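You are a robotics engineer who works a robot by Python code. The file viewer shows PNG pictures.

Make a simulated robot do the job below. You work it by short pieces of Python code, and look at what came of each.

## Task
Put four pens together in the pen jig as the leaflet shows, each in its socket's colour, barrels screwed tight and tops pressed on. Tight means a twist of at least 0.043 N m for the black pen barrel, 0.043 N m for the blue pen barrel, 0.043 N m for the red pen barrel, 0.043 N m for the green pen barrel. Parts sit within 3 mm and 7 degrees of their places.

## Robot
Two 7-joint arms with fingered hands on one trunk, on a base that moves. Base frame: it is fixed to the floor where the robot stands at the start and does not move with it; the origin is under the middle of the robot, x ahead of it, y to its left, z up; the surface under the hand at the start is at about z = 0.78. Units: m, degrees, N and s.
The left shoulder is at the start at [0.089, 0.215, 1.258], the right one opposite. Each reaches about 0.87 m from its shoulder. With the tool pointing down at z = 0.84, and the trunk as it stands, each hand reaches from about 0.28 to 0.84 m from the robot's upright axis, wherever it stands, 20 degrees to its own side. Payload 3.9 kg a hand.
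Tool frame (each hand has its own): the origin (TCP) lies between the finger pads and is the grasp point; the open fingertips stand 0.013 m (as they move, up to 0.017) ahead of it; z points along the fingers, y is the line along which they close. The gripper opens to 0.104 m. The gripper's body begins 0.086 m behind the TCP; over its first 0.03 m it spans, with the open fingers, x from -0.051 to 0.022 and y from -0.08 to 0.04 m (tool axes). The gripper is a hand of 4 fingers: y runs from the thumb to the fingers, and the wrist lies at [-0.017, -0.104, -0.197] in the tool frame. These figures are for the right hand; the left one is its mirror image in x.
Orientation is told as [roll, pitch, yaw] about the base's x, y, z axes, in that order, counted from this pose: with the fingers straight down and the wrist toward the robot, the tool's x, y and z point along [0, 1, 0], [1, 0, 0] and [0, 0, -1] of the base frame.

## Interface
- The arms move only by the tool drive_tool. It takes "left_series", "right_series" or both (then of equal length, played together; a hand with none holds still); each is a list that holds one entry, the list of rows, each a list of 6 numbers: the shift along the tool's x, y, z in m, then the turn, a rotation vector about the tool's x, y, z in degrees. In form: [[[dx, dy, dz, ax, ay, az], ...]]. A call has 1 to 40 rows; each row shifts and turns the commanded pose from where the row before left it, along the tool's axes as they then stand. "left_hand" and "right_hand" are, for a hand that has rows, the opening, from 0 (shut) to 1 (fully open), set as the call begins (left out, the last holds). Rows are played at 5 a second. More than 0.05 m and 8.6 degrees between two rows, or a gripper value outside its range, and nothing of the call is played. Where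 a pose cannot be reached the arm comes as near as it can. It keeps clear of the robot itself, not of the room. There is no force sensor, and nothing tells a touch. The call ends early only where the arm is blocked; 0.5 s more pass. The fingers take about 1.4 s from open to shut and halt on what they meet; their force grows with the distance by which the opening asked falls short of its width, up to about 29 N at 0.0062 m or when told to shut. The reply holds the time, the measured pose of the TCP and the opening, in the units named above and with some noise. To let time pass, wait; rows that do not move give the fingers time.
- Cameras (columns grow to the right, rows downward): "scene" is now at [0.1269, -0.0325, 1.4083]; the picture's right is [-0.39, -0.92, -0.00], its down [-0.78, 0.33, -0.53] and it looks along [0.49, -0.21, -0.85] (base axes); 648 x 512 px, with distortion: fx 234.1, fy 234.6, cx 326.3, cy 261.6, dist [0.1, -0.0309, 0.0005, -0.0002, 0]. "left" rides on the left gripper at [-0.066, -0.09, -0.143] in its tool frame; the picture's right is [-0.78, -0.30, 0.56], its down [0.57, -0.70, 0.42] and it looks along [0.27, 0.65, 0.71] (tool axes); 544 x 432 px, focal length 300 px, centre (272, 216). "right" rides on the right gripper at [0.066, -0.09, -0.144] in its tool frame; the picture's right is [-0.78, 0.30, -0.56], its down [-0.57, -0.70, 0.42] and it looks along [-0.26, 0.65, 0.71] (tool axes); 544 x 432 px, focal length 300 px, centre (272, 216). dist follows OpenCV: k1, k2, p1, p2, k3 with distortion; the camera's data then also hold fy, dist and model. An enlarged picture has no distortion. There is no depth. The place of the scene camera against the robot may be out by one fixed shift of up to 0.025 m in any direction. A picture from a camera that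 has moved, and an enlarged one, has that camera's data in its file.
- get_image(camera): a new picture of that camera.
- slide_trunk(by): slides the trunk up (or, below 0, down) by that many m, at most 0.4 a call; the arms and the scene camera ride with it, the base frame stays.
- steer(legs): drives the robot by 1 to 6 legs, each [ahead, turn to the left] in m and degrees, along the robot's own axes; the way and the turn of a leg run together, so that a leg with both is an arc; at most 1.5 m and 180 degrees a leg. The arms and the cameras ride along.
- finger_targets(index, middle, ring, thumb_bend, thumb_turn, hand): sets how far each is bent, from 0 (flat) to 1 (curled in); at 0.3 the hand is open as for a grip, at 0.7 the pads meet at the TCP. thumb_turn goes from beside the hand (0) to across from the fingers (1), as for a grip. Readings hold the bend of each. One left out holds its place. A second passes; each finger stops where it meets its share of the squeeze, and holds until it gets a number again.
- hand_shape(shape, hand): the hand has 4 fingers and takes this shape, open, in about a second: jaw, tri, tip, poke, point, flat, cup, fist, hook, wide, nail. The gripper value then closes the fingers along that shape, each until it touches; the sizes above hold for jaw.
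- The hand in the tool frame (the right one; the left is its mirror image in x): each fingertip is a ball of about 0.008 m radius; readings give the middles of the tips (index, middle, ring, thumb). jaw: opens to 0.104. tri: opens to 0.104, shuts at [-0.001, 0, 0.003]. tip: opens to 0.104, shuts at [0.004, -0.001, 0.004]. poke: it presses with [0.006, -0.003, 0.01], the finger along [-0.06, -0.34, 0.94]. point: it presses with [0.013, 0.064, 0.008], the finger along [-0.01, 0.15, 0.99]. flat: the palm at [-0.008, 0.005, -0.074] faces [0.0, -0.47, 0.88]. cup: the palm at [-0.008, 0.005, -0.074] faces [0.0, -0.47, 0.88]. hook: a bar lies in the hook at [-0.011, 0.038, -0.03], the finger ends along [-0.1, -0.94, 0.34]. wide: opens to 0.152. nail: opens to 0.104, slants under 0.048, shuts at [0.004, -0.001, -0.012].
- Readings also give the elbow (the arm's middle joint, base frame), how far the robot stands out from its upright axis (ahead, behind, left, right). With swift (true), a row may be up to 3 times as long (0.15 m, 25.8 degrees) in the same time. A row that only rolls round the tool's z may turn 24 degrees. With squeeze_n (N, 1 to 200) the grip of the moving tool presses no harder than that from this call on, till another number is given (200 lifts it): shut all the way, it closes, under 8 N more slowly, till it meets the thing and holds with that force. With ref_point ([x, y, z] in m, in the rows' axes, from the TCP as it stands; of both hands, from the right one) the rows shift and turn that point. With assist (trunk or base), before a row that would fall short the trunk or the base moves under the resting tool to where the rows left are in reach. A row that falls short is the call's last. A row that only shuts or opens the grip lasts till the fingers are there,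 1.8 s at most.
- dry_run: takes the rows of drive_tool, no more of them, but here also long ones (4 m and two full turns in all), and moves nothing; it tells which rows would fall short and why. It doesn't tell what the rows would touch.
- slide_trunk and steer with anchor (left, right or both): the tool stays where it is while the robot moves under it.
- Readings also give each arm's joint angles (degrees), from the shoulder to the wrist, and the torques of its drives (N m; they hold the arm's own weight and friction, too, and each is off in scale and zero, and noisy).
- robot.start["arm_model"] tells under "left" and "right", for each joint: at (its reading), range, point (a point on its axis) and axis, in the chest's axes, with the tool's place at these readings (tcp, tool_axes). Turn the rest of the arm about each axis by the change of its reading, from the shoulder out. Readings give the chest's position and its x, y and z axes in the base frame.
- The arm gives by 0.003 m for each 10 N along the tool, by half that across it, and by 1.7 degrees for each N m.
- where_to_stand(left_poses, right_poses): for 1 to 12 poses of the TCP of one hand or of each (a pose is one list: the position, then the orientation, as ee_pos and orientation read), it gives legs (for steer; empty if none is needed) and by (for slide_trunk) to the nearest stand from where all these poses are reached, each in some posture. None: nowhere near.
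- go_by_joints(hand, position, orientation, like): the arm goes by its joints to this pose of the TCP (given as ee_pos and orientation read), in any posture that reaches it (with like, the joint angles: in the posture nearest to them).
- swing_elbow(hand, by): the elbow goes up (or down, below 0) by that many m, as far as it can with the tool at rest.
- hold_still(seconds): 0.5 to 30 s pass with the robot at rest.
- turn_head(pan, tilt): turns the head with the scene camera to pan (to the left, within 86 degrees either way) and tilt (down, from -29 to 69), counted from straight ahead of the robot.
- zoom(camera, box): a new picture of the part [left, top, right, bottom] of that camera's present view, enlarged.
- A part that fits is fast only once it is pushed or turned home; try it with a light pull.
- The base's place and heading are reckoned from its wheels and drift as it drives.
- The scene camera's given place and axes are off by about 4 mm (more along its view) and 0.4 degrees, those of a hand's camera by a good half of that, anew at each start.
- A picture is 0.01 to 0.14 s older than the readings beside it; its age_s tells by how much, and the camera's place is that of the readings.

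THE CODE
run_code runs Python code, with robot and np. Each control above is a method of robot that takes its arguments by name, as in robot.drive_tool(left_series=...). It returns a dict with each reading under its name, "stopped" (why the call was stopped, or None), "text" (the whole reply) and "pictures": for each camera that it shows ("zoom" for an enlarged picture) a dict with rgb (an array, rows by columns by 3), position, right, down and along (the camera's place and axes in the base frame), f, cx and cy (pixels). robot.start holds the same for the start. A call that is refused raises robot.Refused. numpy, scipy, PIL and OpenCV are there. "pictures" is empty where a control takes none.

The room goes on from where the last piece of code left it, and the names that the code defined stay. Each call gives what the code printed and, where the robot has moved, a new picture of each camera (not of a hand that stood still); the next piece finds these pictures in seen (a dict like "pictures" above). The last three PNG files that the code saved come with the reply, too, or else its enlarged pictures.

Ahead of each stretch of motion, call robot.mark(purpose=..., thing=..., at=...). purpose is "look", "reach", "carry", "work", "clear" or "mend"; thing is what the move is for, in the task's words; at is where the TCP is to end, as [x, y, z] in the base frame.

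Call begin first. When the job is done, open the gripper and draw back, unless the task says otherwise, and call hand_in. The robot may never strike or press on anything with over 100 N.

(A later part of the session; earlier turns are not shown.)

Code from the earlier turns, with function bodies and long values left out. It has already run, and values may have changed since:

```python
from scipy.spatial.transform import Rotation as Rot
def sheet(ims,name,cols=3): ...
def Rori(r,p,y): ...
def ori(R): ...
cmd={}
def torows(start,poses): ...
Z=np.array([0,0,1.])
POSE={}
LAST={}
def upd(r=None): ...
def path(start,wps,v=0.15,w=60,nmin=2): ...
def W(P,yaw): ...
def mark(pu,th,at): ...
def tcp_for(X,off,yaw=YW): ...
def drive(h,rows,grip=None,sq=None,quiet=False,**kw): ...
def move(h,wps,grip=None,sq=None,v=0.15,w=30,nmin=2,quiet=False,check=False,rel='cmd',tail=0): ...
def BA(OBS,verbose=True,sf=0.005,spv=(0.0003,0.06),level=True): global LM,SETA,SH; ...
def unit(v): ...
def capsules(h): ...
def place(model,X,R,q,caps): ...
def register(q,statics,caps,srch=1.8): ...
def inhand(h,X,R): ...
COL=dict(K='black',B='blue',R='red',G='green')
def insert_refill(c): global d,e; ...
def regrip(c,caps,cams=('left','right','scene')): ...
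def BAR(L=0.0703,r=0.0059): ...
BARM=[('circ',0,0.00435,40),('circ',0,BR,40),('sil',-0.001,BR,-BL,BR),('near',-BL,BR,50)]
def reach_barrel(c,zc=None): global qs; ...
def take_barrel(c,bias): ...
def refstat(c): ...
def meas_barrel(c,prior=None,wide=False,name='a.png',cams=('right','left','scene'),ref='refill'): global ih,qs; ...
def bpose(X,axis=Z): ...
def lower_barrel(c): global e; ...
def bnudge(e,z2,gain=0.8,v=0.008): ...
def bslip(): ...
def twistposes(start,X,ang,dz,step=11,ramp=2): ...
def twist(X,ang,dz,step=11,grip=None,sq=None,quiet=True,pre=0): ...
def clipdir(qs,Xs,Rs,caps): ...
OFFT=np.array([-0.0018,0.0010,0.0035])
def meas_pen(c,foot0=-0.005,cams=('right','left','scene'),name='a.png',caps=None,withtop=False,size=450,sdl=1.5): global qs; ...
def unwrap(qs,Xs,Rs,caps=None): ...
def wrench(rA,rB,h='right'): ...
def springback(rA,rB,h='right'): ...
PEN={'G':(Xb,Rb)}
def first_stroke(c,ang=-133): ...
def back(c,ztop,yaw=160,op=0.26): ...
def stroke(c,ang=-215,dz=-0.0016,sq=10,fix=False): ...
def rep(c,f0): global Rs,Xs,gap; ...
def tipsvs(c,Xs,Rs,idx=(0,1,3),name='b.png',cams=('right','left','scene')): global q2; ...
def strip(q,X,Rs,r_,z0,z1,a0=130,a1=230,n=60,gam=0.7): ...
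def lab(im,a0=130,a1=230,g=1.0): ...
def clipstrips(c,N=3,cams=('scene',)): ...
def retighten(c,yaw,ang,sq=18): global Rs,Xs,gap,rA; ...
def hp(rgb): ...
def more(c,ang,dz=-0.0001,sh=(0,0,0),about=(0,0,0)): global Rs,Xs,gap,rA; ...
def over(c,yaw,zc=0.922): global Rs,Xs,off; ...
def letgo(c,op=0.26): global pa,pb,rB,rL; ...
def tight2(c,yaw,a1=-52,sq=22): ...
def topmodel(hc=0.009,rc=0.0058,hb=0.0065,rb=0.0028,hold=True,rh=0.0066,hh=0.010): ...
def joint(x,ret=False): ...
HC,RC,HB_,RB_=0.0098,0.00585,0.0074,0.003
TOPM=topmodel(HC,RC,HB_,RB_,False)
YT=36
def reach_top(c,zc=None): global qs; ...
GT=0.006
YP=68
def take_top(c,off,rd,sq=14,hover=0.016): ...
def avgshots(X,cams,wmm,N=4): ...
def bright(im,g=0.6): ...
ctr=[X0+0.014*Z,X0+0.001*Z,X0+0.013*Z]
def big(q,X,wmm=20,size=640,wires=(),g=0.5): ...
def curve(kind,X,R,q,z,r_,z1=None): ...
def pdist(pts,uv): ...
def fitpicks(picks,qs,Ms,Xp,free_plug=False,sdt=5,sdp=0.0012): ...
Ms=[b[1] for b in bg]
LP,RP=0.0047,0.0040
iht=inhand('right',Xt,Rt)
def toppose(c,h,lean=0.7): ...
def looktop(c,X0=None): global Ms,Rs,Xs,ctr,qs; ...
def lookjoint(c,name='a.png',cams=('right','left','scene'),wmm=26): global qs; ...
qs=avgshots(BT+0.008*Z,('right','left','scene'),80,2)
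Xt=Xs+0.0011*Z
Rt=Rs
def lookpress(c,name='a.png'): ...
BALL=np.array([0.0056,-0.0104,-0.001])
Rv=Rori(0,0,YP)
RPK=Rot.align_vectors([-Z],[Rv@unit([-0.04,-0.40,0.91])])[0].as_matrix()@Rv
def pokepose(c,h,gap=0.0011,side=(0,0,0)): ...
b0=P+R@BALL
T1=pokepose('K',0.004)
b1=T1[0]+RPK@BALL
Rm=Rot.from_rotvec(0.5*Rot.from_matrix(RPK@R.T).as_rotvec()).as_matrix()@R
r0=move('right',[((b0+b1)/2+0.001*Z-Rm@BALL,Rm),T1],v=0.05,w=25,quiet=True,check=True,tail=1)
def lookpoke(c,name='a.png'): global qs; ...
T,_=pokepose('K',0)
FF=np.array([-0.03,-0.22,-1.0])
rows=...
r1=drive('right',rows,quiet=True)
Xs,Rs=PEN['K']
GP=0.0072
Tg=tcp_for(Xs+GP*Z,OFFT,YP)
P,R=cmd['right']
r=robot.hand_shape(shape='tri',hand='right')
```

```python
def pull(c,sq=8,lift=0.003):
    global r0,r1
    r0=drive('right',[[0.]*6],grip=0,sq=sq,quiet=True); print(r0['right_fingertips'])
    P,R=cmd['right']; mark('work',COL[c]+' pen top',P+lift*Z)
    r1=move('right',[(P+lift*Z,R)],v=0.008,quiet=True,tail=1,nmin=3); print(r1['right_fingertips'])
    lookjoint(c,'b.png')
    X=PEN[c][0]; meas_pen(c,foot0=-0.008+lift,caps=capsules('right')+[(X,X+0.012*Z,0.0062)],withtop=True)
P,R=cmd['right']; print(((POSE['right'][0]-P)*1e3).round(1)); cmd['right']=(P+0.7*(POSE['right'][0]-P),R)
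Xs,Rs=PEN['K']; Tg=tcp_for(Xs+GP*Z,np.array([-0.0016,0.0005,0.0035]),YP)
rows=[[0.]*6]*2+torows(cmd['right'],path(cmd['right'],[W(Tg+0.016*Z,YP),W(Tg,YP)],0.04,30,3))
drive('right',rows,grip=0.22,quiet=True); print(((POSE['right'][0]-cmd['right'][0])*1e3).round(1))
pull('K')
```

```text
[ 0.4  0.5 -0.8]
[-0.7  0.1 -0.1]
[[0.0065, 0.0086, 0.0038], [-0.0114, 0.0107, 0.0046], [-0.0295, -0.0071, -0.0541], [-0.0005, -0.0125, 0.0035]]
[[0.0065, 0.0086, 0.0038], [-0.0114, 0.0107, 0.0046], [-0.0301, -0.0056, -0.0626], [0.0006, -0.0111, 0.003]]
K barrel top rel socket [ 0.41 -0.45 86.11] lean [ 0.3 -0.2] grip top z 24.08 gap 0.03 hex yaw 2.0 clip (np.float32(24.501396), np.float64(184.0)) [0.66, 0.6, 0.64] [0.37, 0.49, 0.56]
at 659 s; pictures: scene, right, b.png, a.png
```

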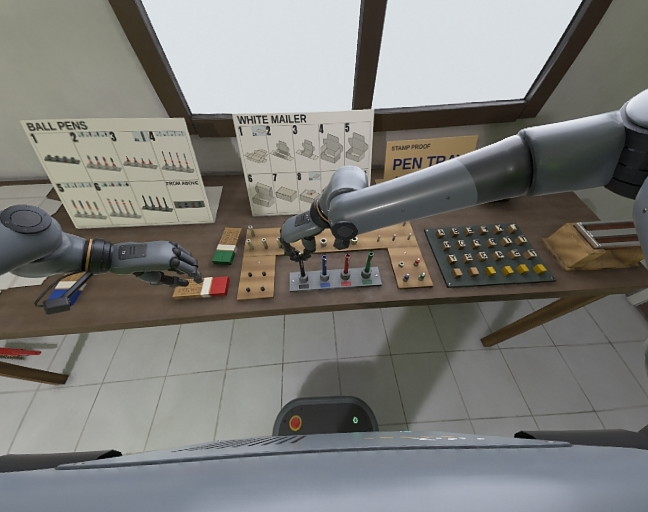

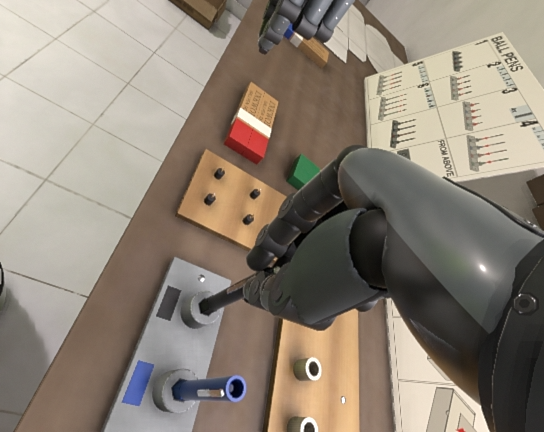

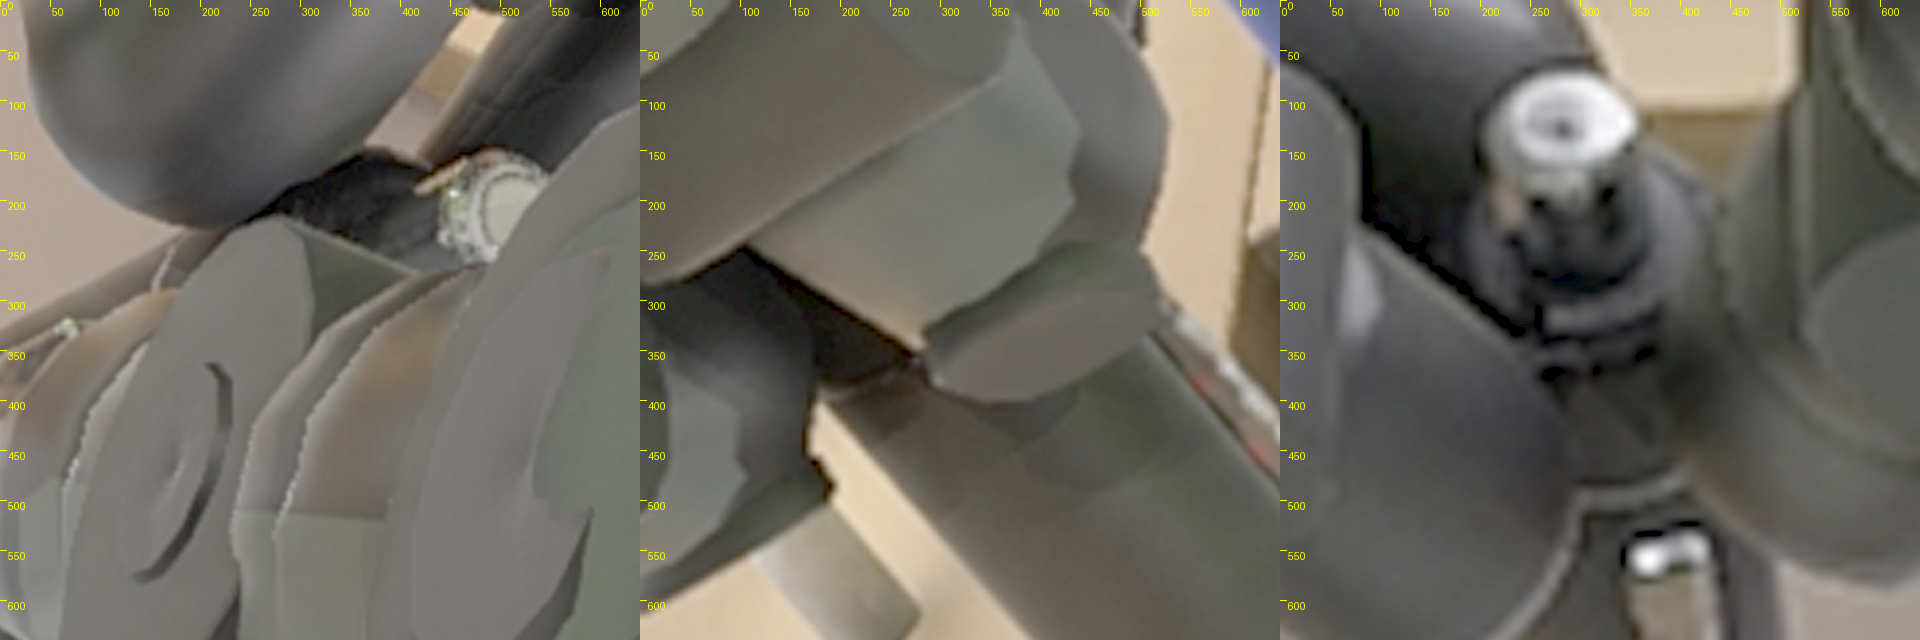

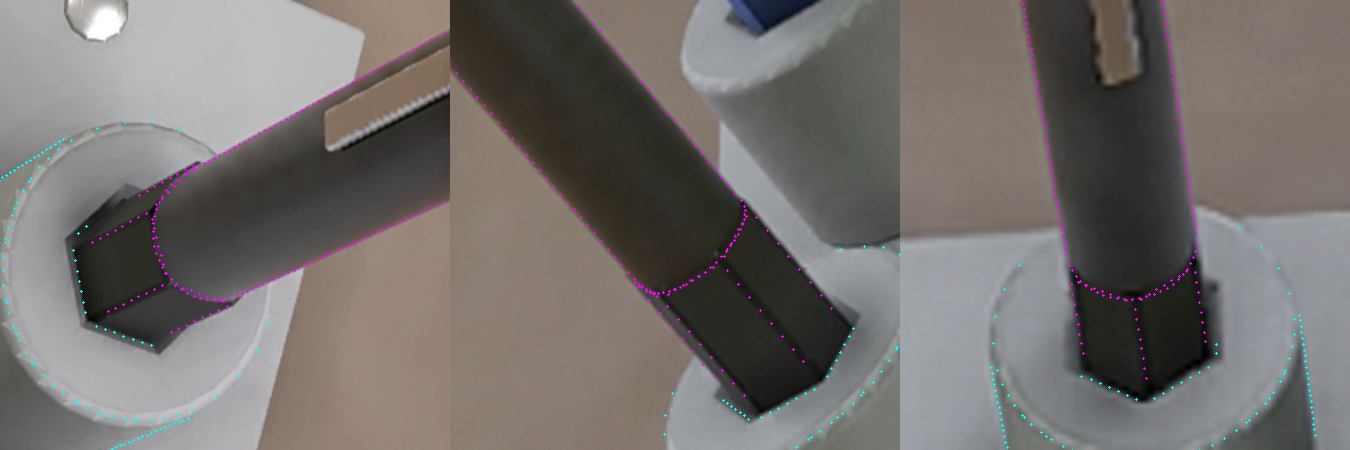

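```python
def setdown(c,dz=0.0038):
    P,R=cmd['right']; mark('clear',COL[c]+' pen top',P-dz*Z)
    move('right',[(P-dz*Z,R)],v=0.012,quiet=True,nmin=2)
    drive('right',[[0.]*6],grip=0.22,quiet=True)
setdown('K')
PEN['K']=meas_pen('K',foot0=-0.008,withtop=True,name=None)[:2]
lookpress('K','c.png')
off,rd=reach_top('B',zc=0.940)
```

```text
K barrel top rel socket [-0.36 -0.09 84.09] lean [-0.1 -0. ] grip top z 22.15 gap -0.05 hex yaw 0.7 clip (np.float32(24.207588), np.float64(212.0)) [0.64, 0.61, 0.68] [0.38, 0.49, 0.55]
 [63.2, 86.9, -106.2, 120.6, 57.0, -9.7, 14.4] [-0.0101, -0.5124, 1.2589]
[(array([-0.2, -0.1]), np.float64(0.47)), (array([-0.6,  0.1]), np.float64(0.56)), (array([0.3, 0.1]), np.float64(0.54))]
 tip 0 seen in tool [ 8.8 17.4  5.7] read [ 8.5 18.4  3.8] 47.7
 tip 1 seen in tool [-10.9  20.3   4.2] read [-11.2  19.8   3.9] 16.0
 tip 3 seen in tool [  0.5 -21.6   5.3] read [  0.1 -19.6   3.4] 34.8
hand offset seen (base mm) [-0.9 -0.2 -1.4] read [-1.4 -0.2 -1.5]
at 666 s; pictures: scene, right, c.png, b.png
```

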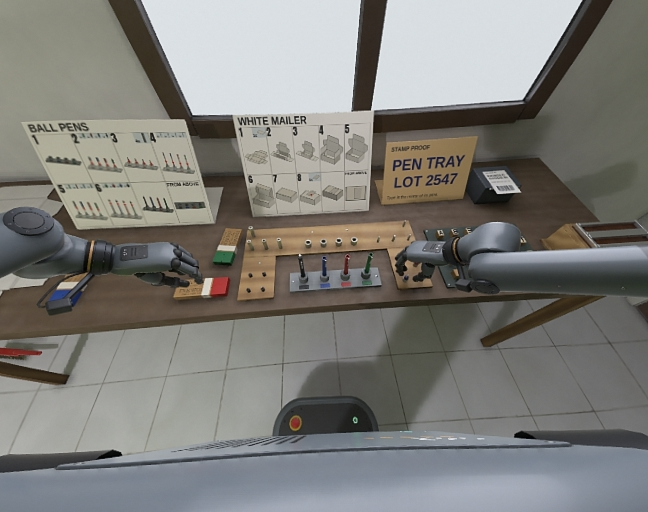

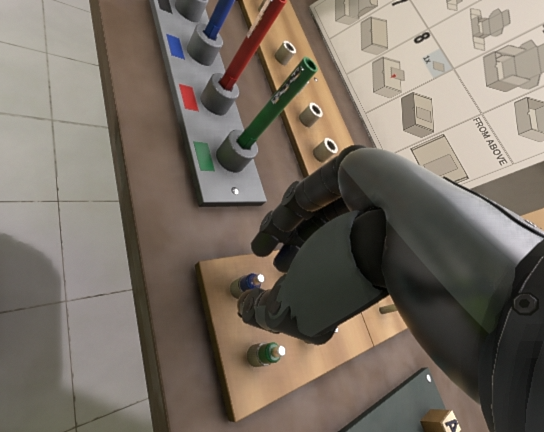

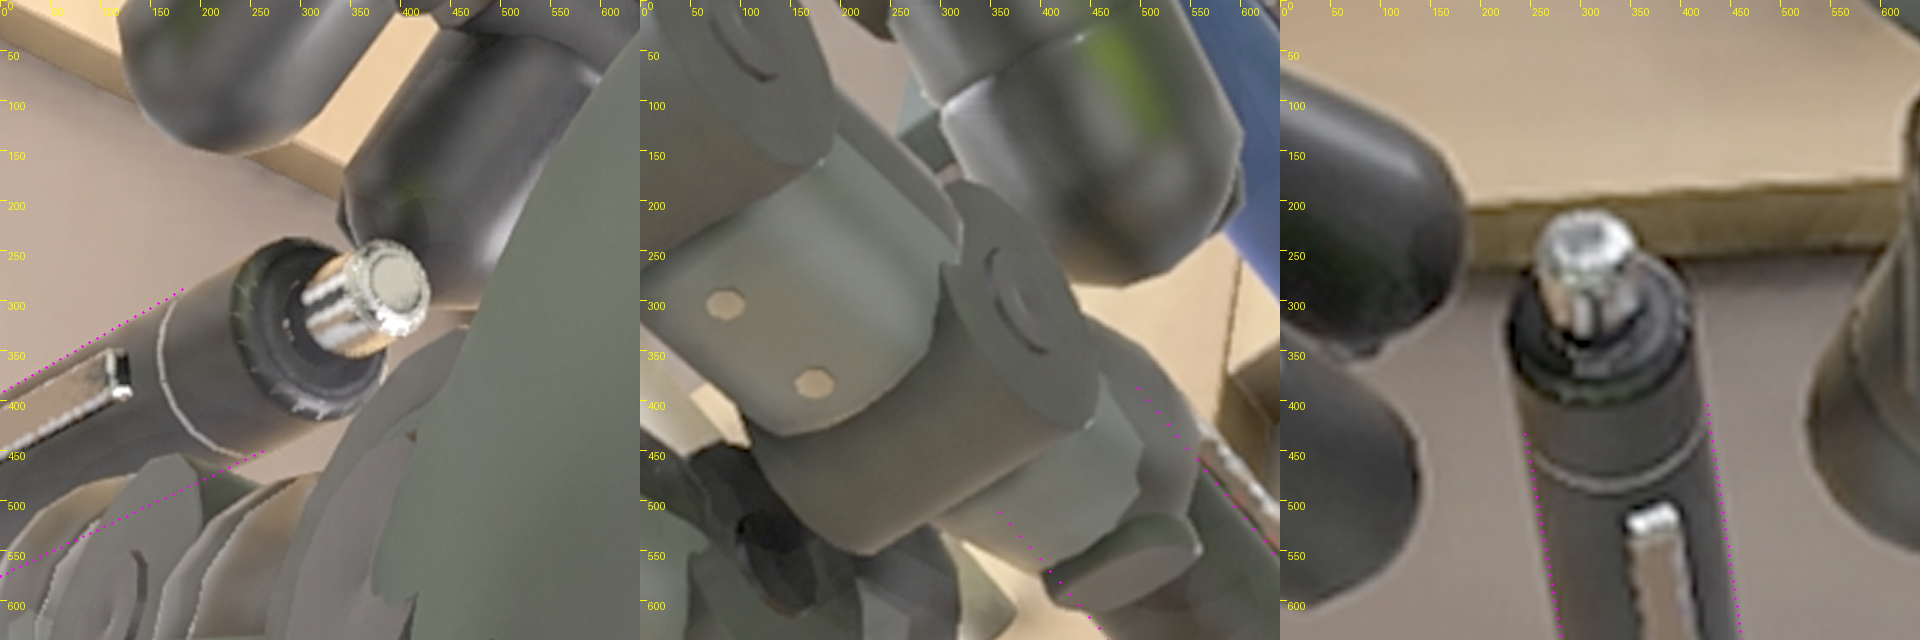

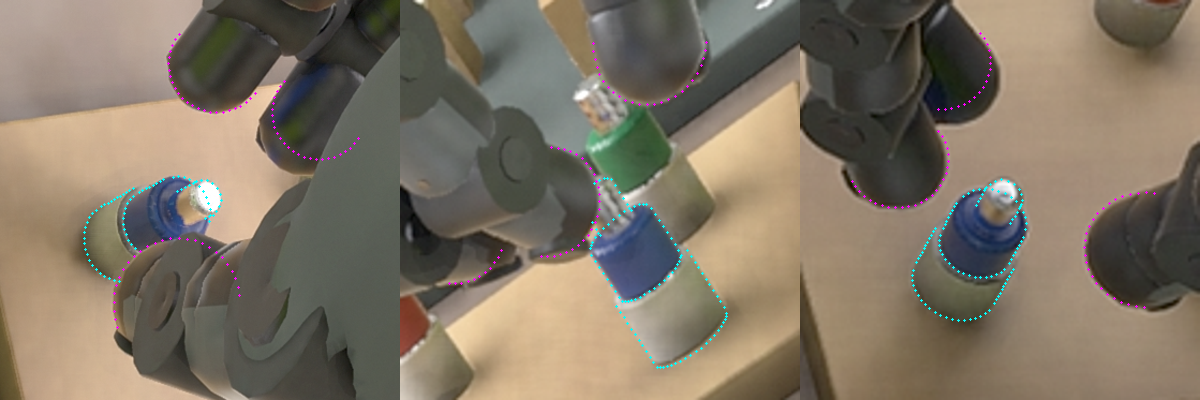

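```python
def take_top(c,off,rd,sq=8,hover=0.010):
    P,R=cmd['right']; cmd['right']=(P+0.7*off+0.3*rd,R)
    X=LM['t'+c]; th=COL[c]+' pen top'; T=tcp_for(X+GT*Z,np.array([-0.0020,0.0003,0.0035]),YT)
    mark('reach',th,T); move('right',[W(T+0.012*Z,YT),W(T,YT)],v=0.05,quiet=True)
    r=drive('right',[[0.]*6],grip=0,sq=sq,quiet=True); print(r['right_fingertips'])
    T1=tcp_for(PEN[c][0]+(hover+GT)*Z,OFFT+[-0.001,0,0],YP); mark('carry',th,T1); zc=T1[2]+0.012
    d=(T1-T)*[1,1,0]; L=np.linalg.norm(d); yi=lambda s:Rori(0,0,YT+(YP-YT)*s)
    wps=[(T+0.02*Z,yi(0)),(np.r_[(T+d*0.004/L)[:2],zc-0.04],yi(0.1)),(np.r_[(T+d*0.04/L)[:2],zc],yi(0.4)),(np.r_[(T1-d*0.02/L)[:2],zc],yi(1)),(T1,yi(1))]
    rows=[[0.]*6]*2+[[0,0,-0.002,0,0,0],[0,0,-0.006,0,0,0]]
    st=(T+0.008*Z,yi(0)); rows+=torows(st,path(st,wps,0.14,30,2))+[[0.]*6]
    t=robot.dry_run(right_series=[rows])['text']; assert t.startswith('every row'),t
    r=drive('right',rows,quiet=True); print('SHORT' if 'out of reach' in r['text'] else '',r['right_fingertips'],r['right_joint angles'],((POSE['right'][0]-cmd['right'][0])*1e3).round(1))
def looktop(c,X0=None,R_=None,wires=True):
    global qs,Ms,ctr
    Xs,Rs=PEN[c]; P,R=cmd['right']; X0=P+R@iht[0] if X0 is None else X0; R_=R@iht[1] if R_ is None else R_
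    caps=capsules('right')+[(X0-0.002*Z,X0+0.012*Z,0.0050)]
    qs=avgshots(X0-0.012*Z,('right','left','scene'),80)
    for q in qs: register(q,[(BARM[:3]+clipm(c),Xs,Rs)],caps,1.5)
    print([(q['reg'][0].round(1),round(q['reg'][1],2)) for q in qs])
    ctr=[X0+0.012*Z,X0-0.002*Z,X0+0.011*Z]; m=TOPM+[('near',-LP,RP,24),('sil',-0.0003,RP,-LP,RP)]
    bg=[big(q,X,wires=[place(m,X0,R_,q,None)[0]@R_.T+X0,place(BARM[:3],Xs,Rs,q,None)[0]@Rs.T+Xs] if wires else []) for q,X in zip(qs,ctr)]; Ms=[b[1] for b in bg]
    sheet([b[0] for b in bg],'a.png',3); print('predicted collar underside rel rim',((X0-Xs)*1e3).round(2)); return X0,R_
clipm=lambda c:[]
PEN['B']=meas_pen('B',foot0=-0.008,cams=('left','scene'),name=None)[:2]
take_top('B',off,rd)
P,R=cmd['right']; Pm=P+0.8*(POSE['right'][0]-P); X0=Pm+R@np.array([-0.0025,0.0003,0.0035])-GT*Z
X0,R_=looktop('B',X0,np.eye(3))
```

```text
B barrel top rel socket [-0.08 -0.24 84.1 ] lean [0.1 0.2] grip top z 22.35 gap -0.25 hex yaw -2.3 clip (np.float32(17.199284), np.float64(200.0)) [0.61, 0.68] [0.52, 0.6]
[[0.007, 0.0076, 0.003], [-0.0106, 0.0107, 0.0046], [-0.0292, -0.0072, -0.0557], [0.001, -0.0106, 0.0029]]
 [[0.0058, 0.0068, 0.0035], [-0.0108, 0.0086, 0.0046], [-0.0298, -0.0053, -0.0633], [0.0001, -0.01, 0.003]] [93.4, 56.6, -108.3, 117.3, 98.6, -21.0, -13.6] [-0.9  0.4  3.4]
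[(array([ 1.4, -1. ]), np.float64(0.65)), (array([-0. , -0.6]), np.float64(0.61)), (array([0.4, 0.5]), np.float64(0.67))]
predicted collar underside rel rim [-1.23 -0.22 12.76]
at 673 s; pictures: scene, right, a.png
```

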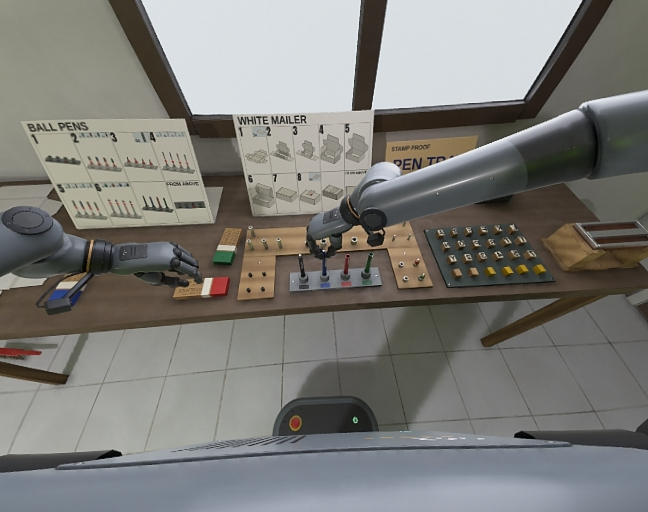

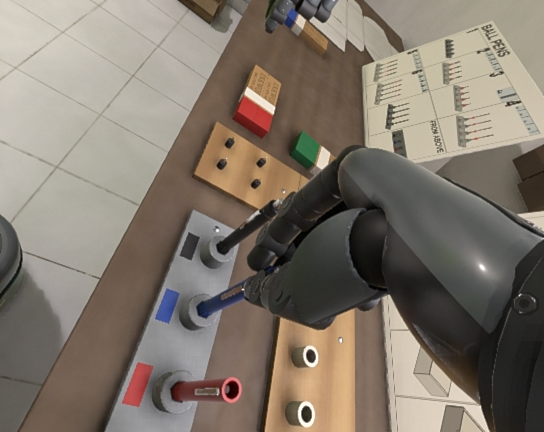

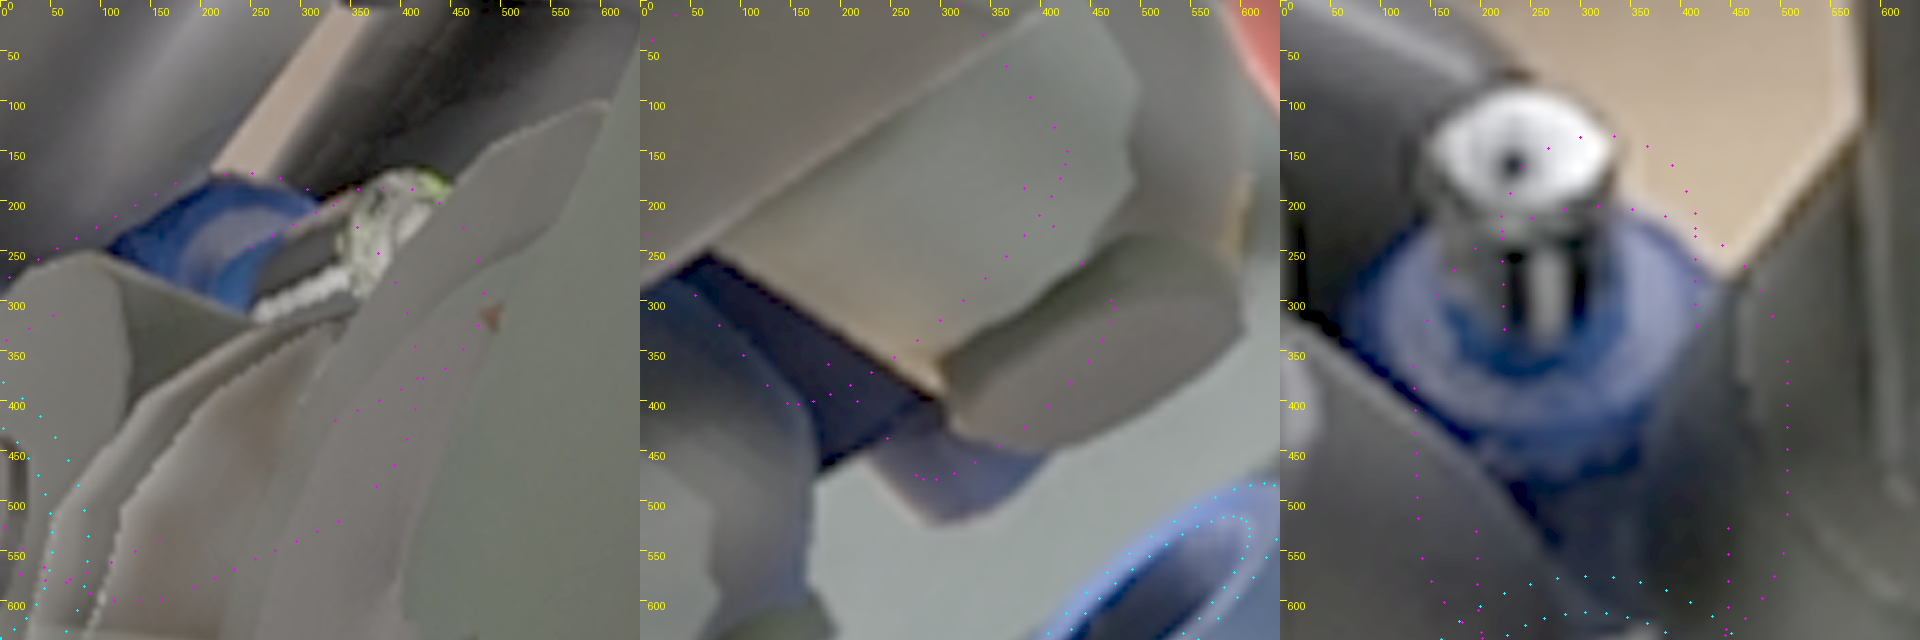

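```python
picks=[(1,'cb',[(180,474),(215,450),(250,425),(285,401)],0.12),(1,'ps',[(232,460),(272,508)],0.12),(1,'pb',[(300,528),(340,518),(380,492),(410,460)],0.12),
 (0,'cf',[(130,232),(170,200),(215,178),(260,182),(315,203)],0.5),(0,'bf',[(380,172),(415,168),(450,185)],0.5),
 (2,'bf',[(150,135),(175,105),(215,88),(260,88),(300,108),(330,145)],0.15),(2,'cf',[(350,207),(395,238),(430,275),(150,215),(100,255),(70,305)],0.2)]
def dofit(c,picks,X0):
    global Xt,Rt,iht
    Xt,Rt,y=fitpicks(picks,qs,Ms,X0); Xs,Rs=PEN[c]; iht=inhand('right',Xt,Rt)
    m=TOPM+[('near',-LP,RP,24),('sil',-0.0003,RP,-LP,RP),('near',HC-0.0004,RC-0.0003,30)]
    sheet([big(q,X,30,wires=[place(m,Xt,Rt,q,None)[0]@Rt.T+Xt,place(BARM[:3],Xs,Rs,q,None)[0]@Rs.T+Xs])[0] for q,X in zip(qs,[Xt+0.006*Z,Xt-0.005*Z,Xt])],'a.png',3)
    print('plug end rel barrel top',((Xt-Rt@Z*LP-Xs)*1e3).round(2),'lean',np.degrees((Rt@Z)[:2]).round(1),'in hand',(iht[0]*1e3).round(1))
dofit('B',picks,X0)
```

```text
fit [ 1.9   1.4  -0.93 -1.42  8.17] sd [0.08 0.16 0.06 1.09 0.54] plug sd [0.1  0.33] cost 14.0
plug end rel barrel top [-0.84  0.91  7.24] lean [8.1 1.4] in hand [-2.3  1.9  7.6]
at 673 s; pictures: a.png
```

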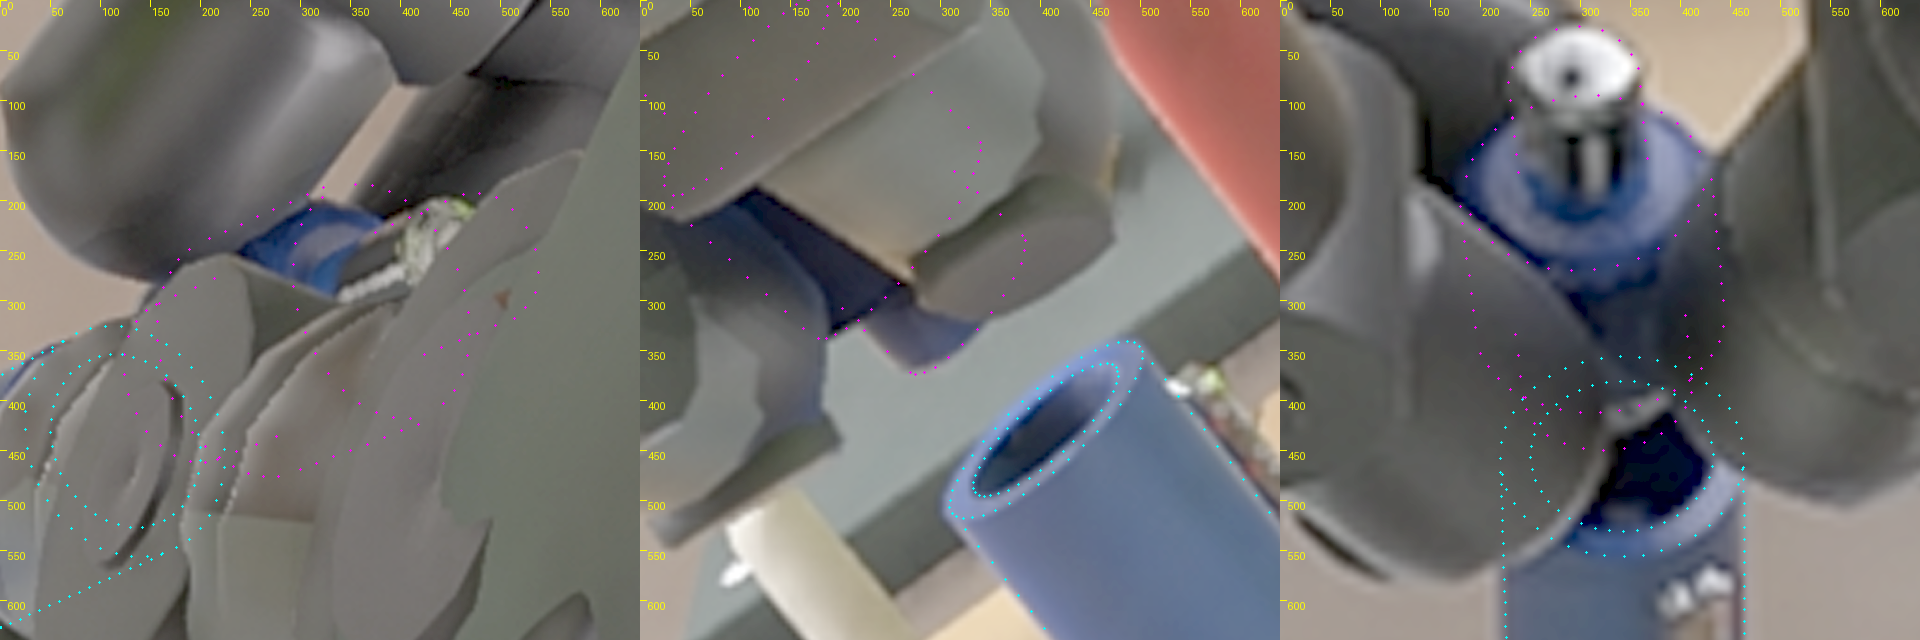

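```python
mark('carry','blue pen top',toppose('B',0,0.8)[0])
move('right',[toppose('B',0.0095,0.6),toppose('B',LP+0.0017,0.8)],v=0.02,w=10,quiet=True,tail=1,check=True)
print(LAST['right']['right_fingertips'],((POSE['right'][0]-cmd['right'][0])*1e3).round(1))
X0,R_=looktop('B')
```

```text
[[0.0058, 0.0068, 0.0035], [-0.0108, 0.0086, 0.0046], [-0.0298, -0.0053, -0.0633], [0.0001, -0.01, 0.003]] [0.4 0.7 2. ]
[(array([ 1.7, -0.6]), np.float64(0.63)), (array([-0.1, -0.6]), np.float64(0.63)), (array([0.1, 1.7]), np.float64(0.68))]
predicted collar underside rel rim [0.14 0.04 6.4 ]
at 674 s; pictures: scene, right, a.png
```

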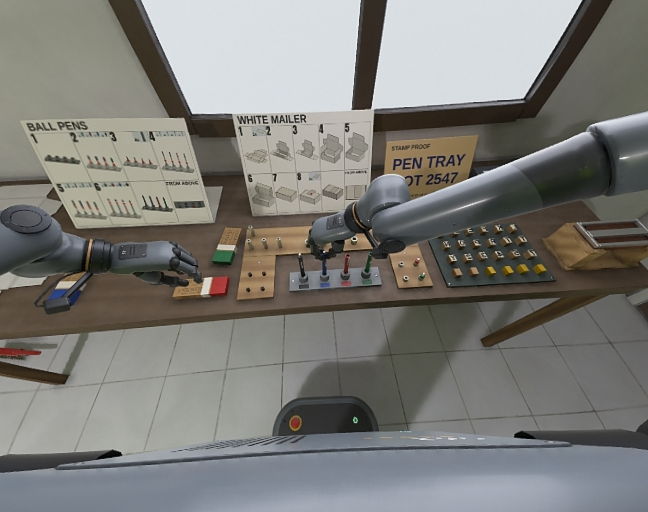

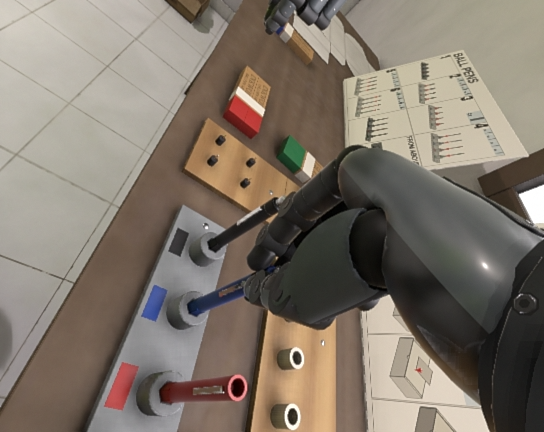

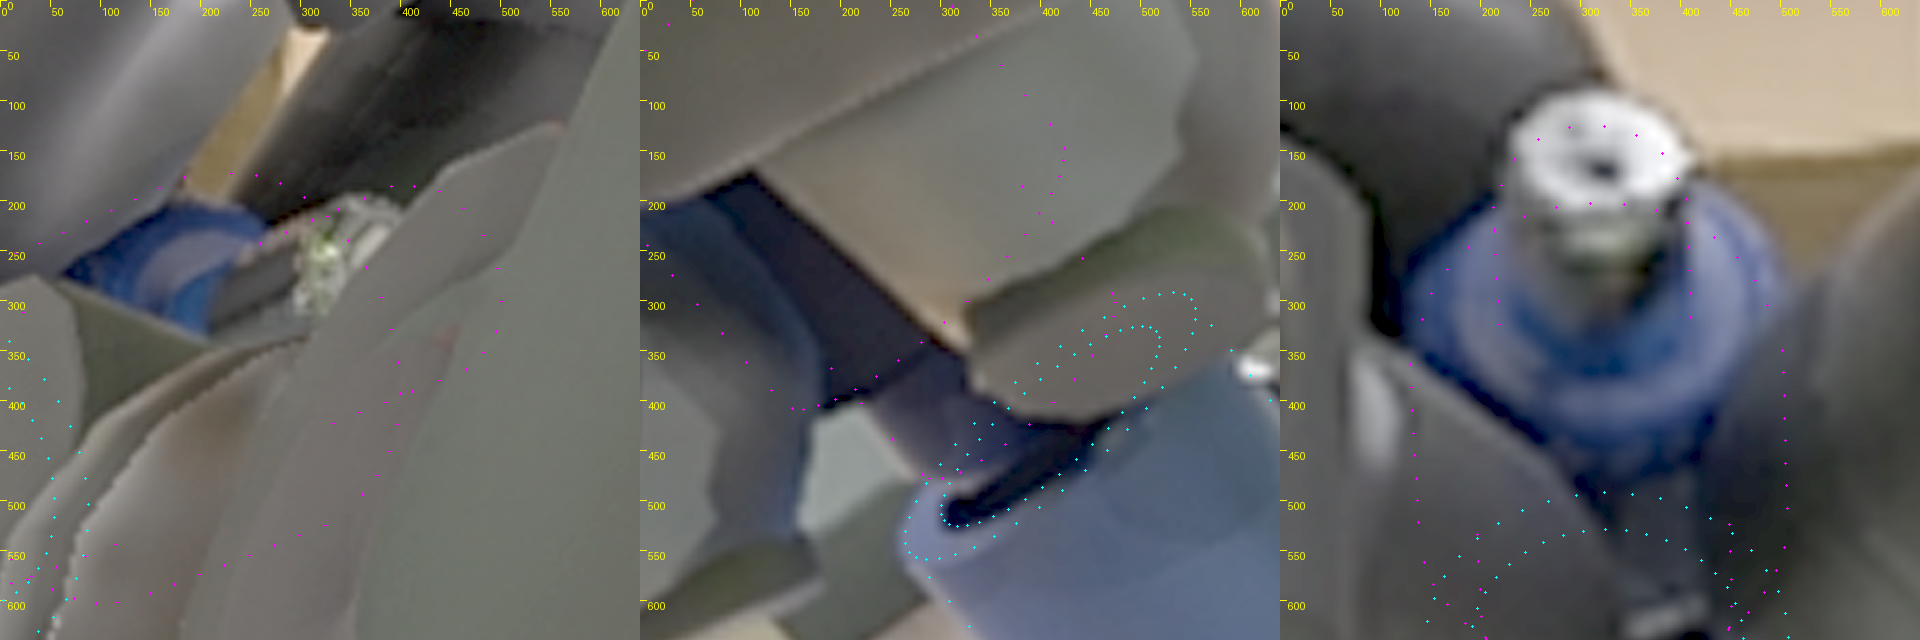

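```python
r0=LAST['right']; P,R=cmd['right']; mark('work','blue pen top',P-0.012*Z)
r1=move('right',[(P-0.0045*Z,R)],v=0.008,quiet=True,tail=1,nmin=3); wrench(r1,r0)
print(r1['right_fingertips'],((POSE['right'][0]-cmd['right'][0])*1e3).round(1))
lookjoint('B',wmm=30)
```

```text
dtorque [ 0.13  0.37  0.07  0.16 -0.06 -0.07  0.04] F [-1.1 -0.4  1.3] M [-0.118 -0.14  -0.151] sd Mz 0.101
[[0.0058, 0.0068, 0.0035], [-0.0108, 0.0096, 0.0034], [-0.0298, -0.0053, -0.0633], [0.0001, -0.01, 0.003]] [1.  1.4 2. ]
at 676 s; pictures: scene, right, a.png
```

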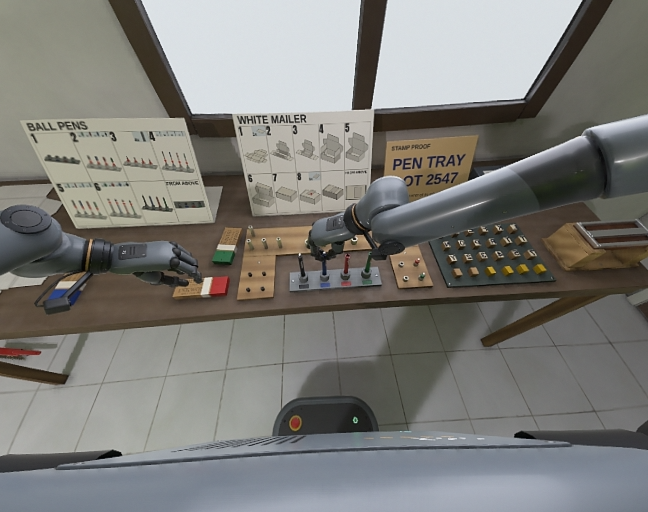

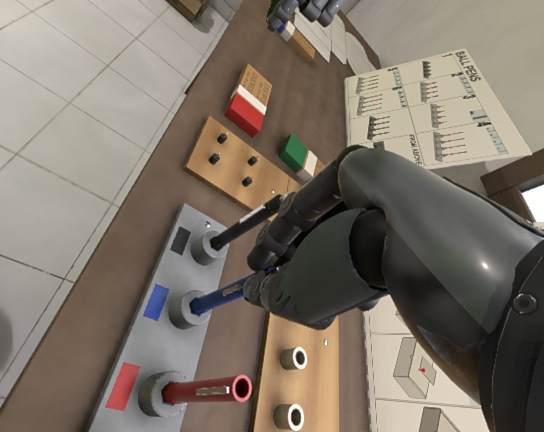

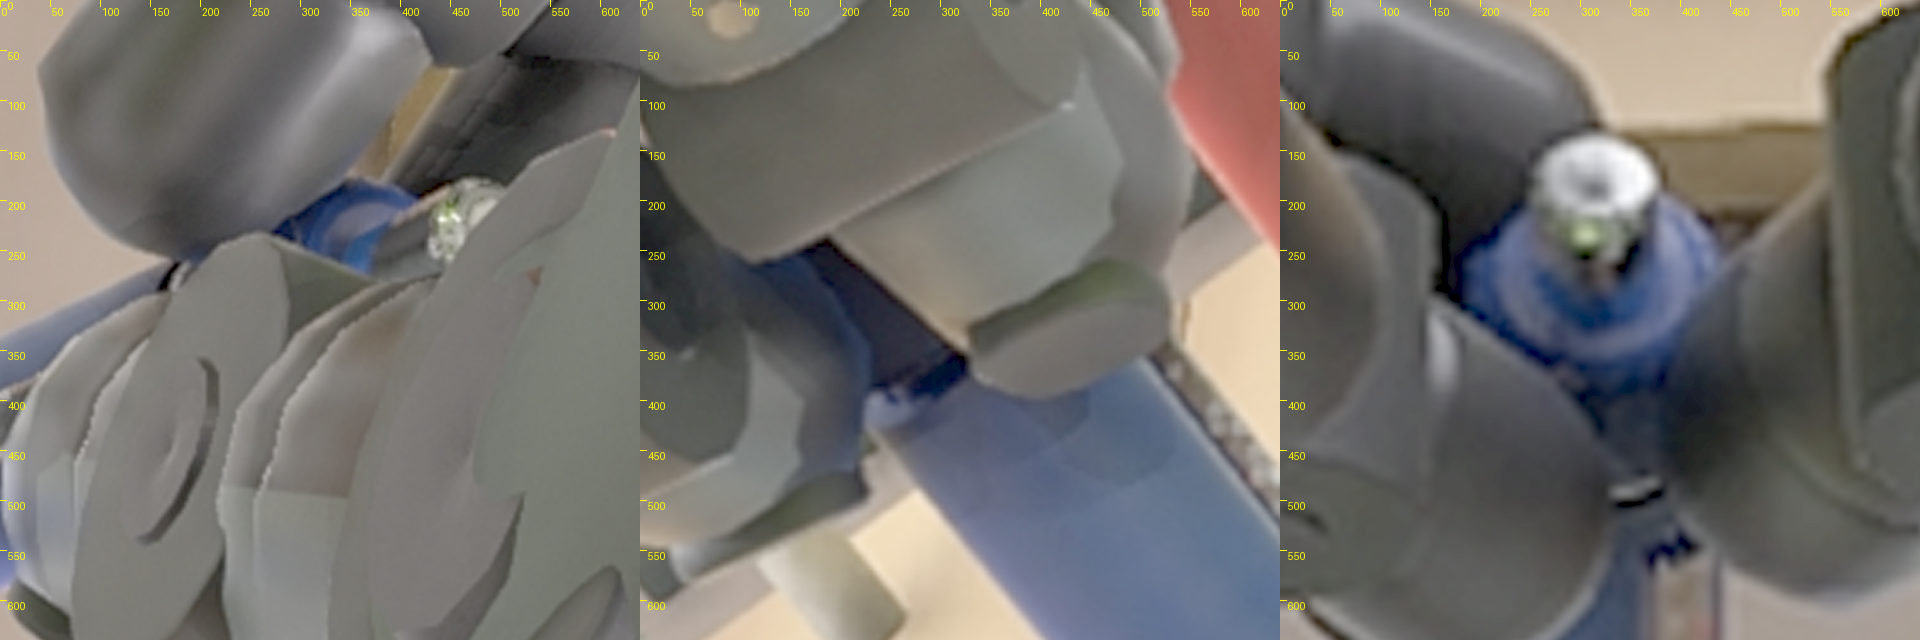

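```python
P,R=cmd['right']; s_=np.array([-0.0003,-0.0017,-0.0095])
rows=torows(cmd['right'],path(cmd['right'],[(P-0.0015*Z,R),(P+s_,R)],0.008,30,4))+[[0.]*6]
r2=drive('right',rows,grip=0,sq=11,quiet=True); wrench(r2,r1)
print(r2['right_fingertips'],((POSE['right'][0]-cmd['right'][0])*1e3).round(1))
lookjoint('B',wmm=30)
```

```text
dtorque [-3.59 -0.99 -4.18  0.16  0.58 -1.22 -0.12] F [-1.1 -1.6 -8.5] M [0.135 0.228 0.271] sd Mz 0.101
[[0.008, 0.0063, 0.0028], [-0.0108, 0.0096, 0.0034], [-0.0298, -0.0053, -0.0633], [0.0005, -0.0085, 0.0033]] [1.  2.4 9. ]
at 678 s; pictures: scene, right, a.png
```

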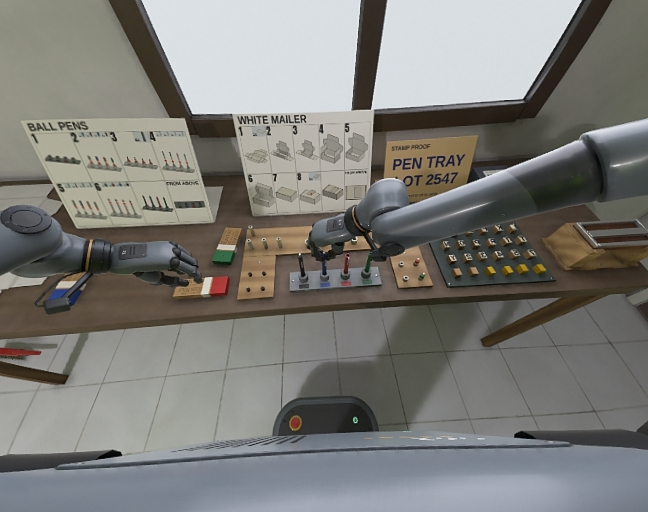

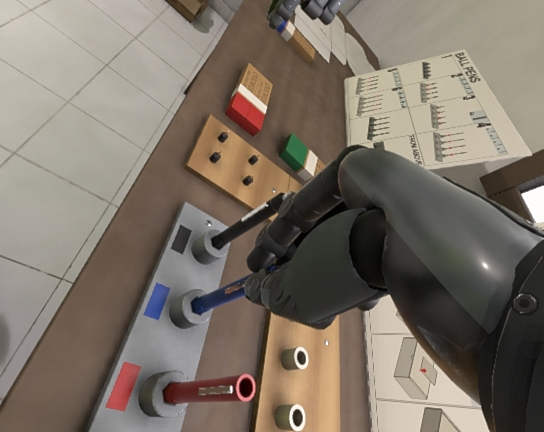

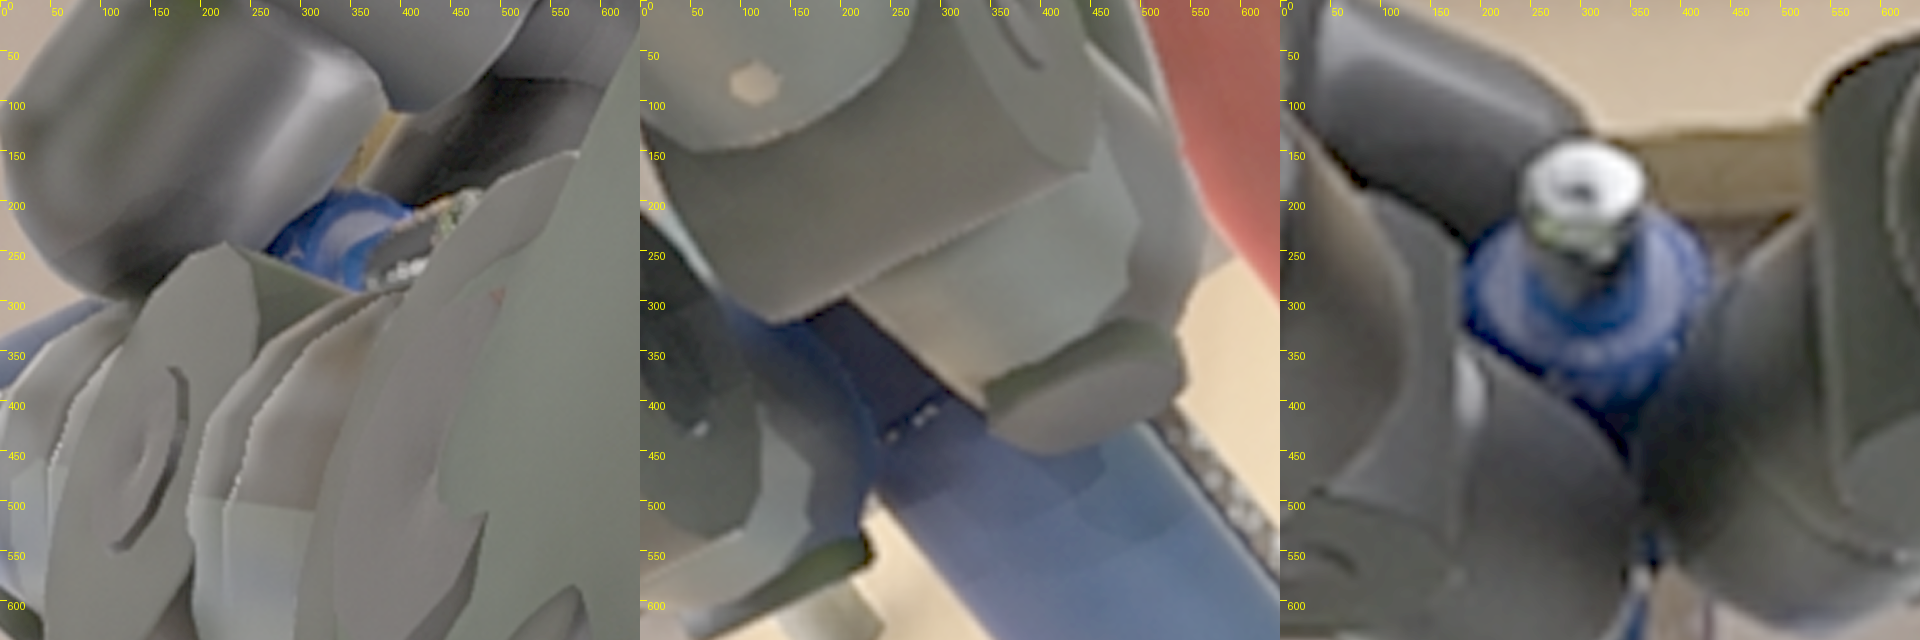

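```python
def pullafter(c,up,side):
    P,R=cmd['right']; mark('work',COL[c]+' pen top',P+up*Z+side)
    r=move('right',[(P+up*Z+side,R)],v=0.015,quiet=True,tail=1,nmin=3); print(r['right_fingertips'],((POSE['right'][0]-cmd['right'][0])*1e3).round(1))
    lookjoint(c,'b.png',wmm=30)
    X=PEN[c][0]; return meas_pen(c,foot0=-0.006,caps=capsules('right')+[(X,X+0.012*Z,0.0062)],withtop=True)
Xs,Rs,gap=pullafter('B',0.0098,np.array([0,0.001,0]))
```

```text
[[0.0069, 0.0064, 0.0027], [-0.011, 0.0105, 0.0052], [-0.0293, -0.0042, -0.0652], [0.0005, -0.0085, 0.0033]] [-1.1  0.   1.9]
B barrel top rel socket [ 0.01 -1.07 85.37] lean [-0.  -0.8] grip top z 23.20 gap 0.18 hex yaw -3.0 clip (np.float32(25.35507), np.float64(196.0)) [0.54, 0.59, 0.59] [0.4, 0.51, 0.61]
at 679 s; pictures: scene, b.png, a.png
```

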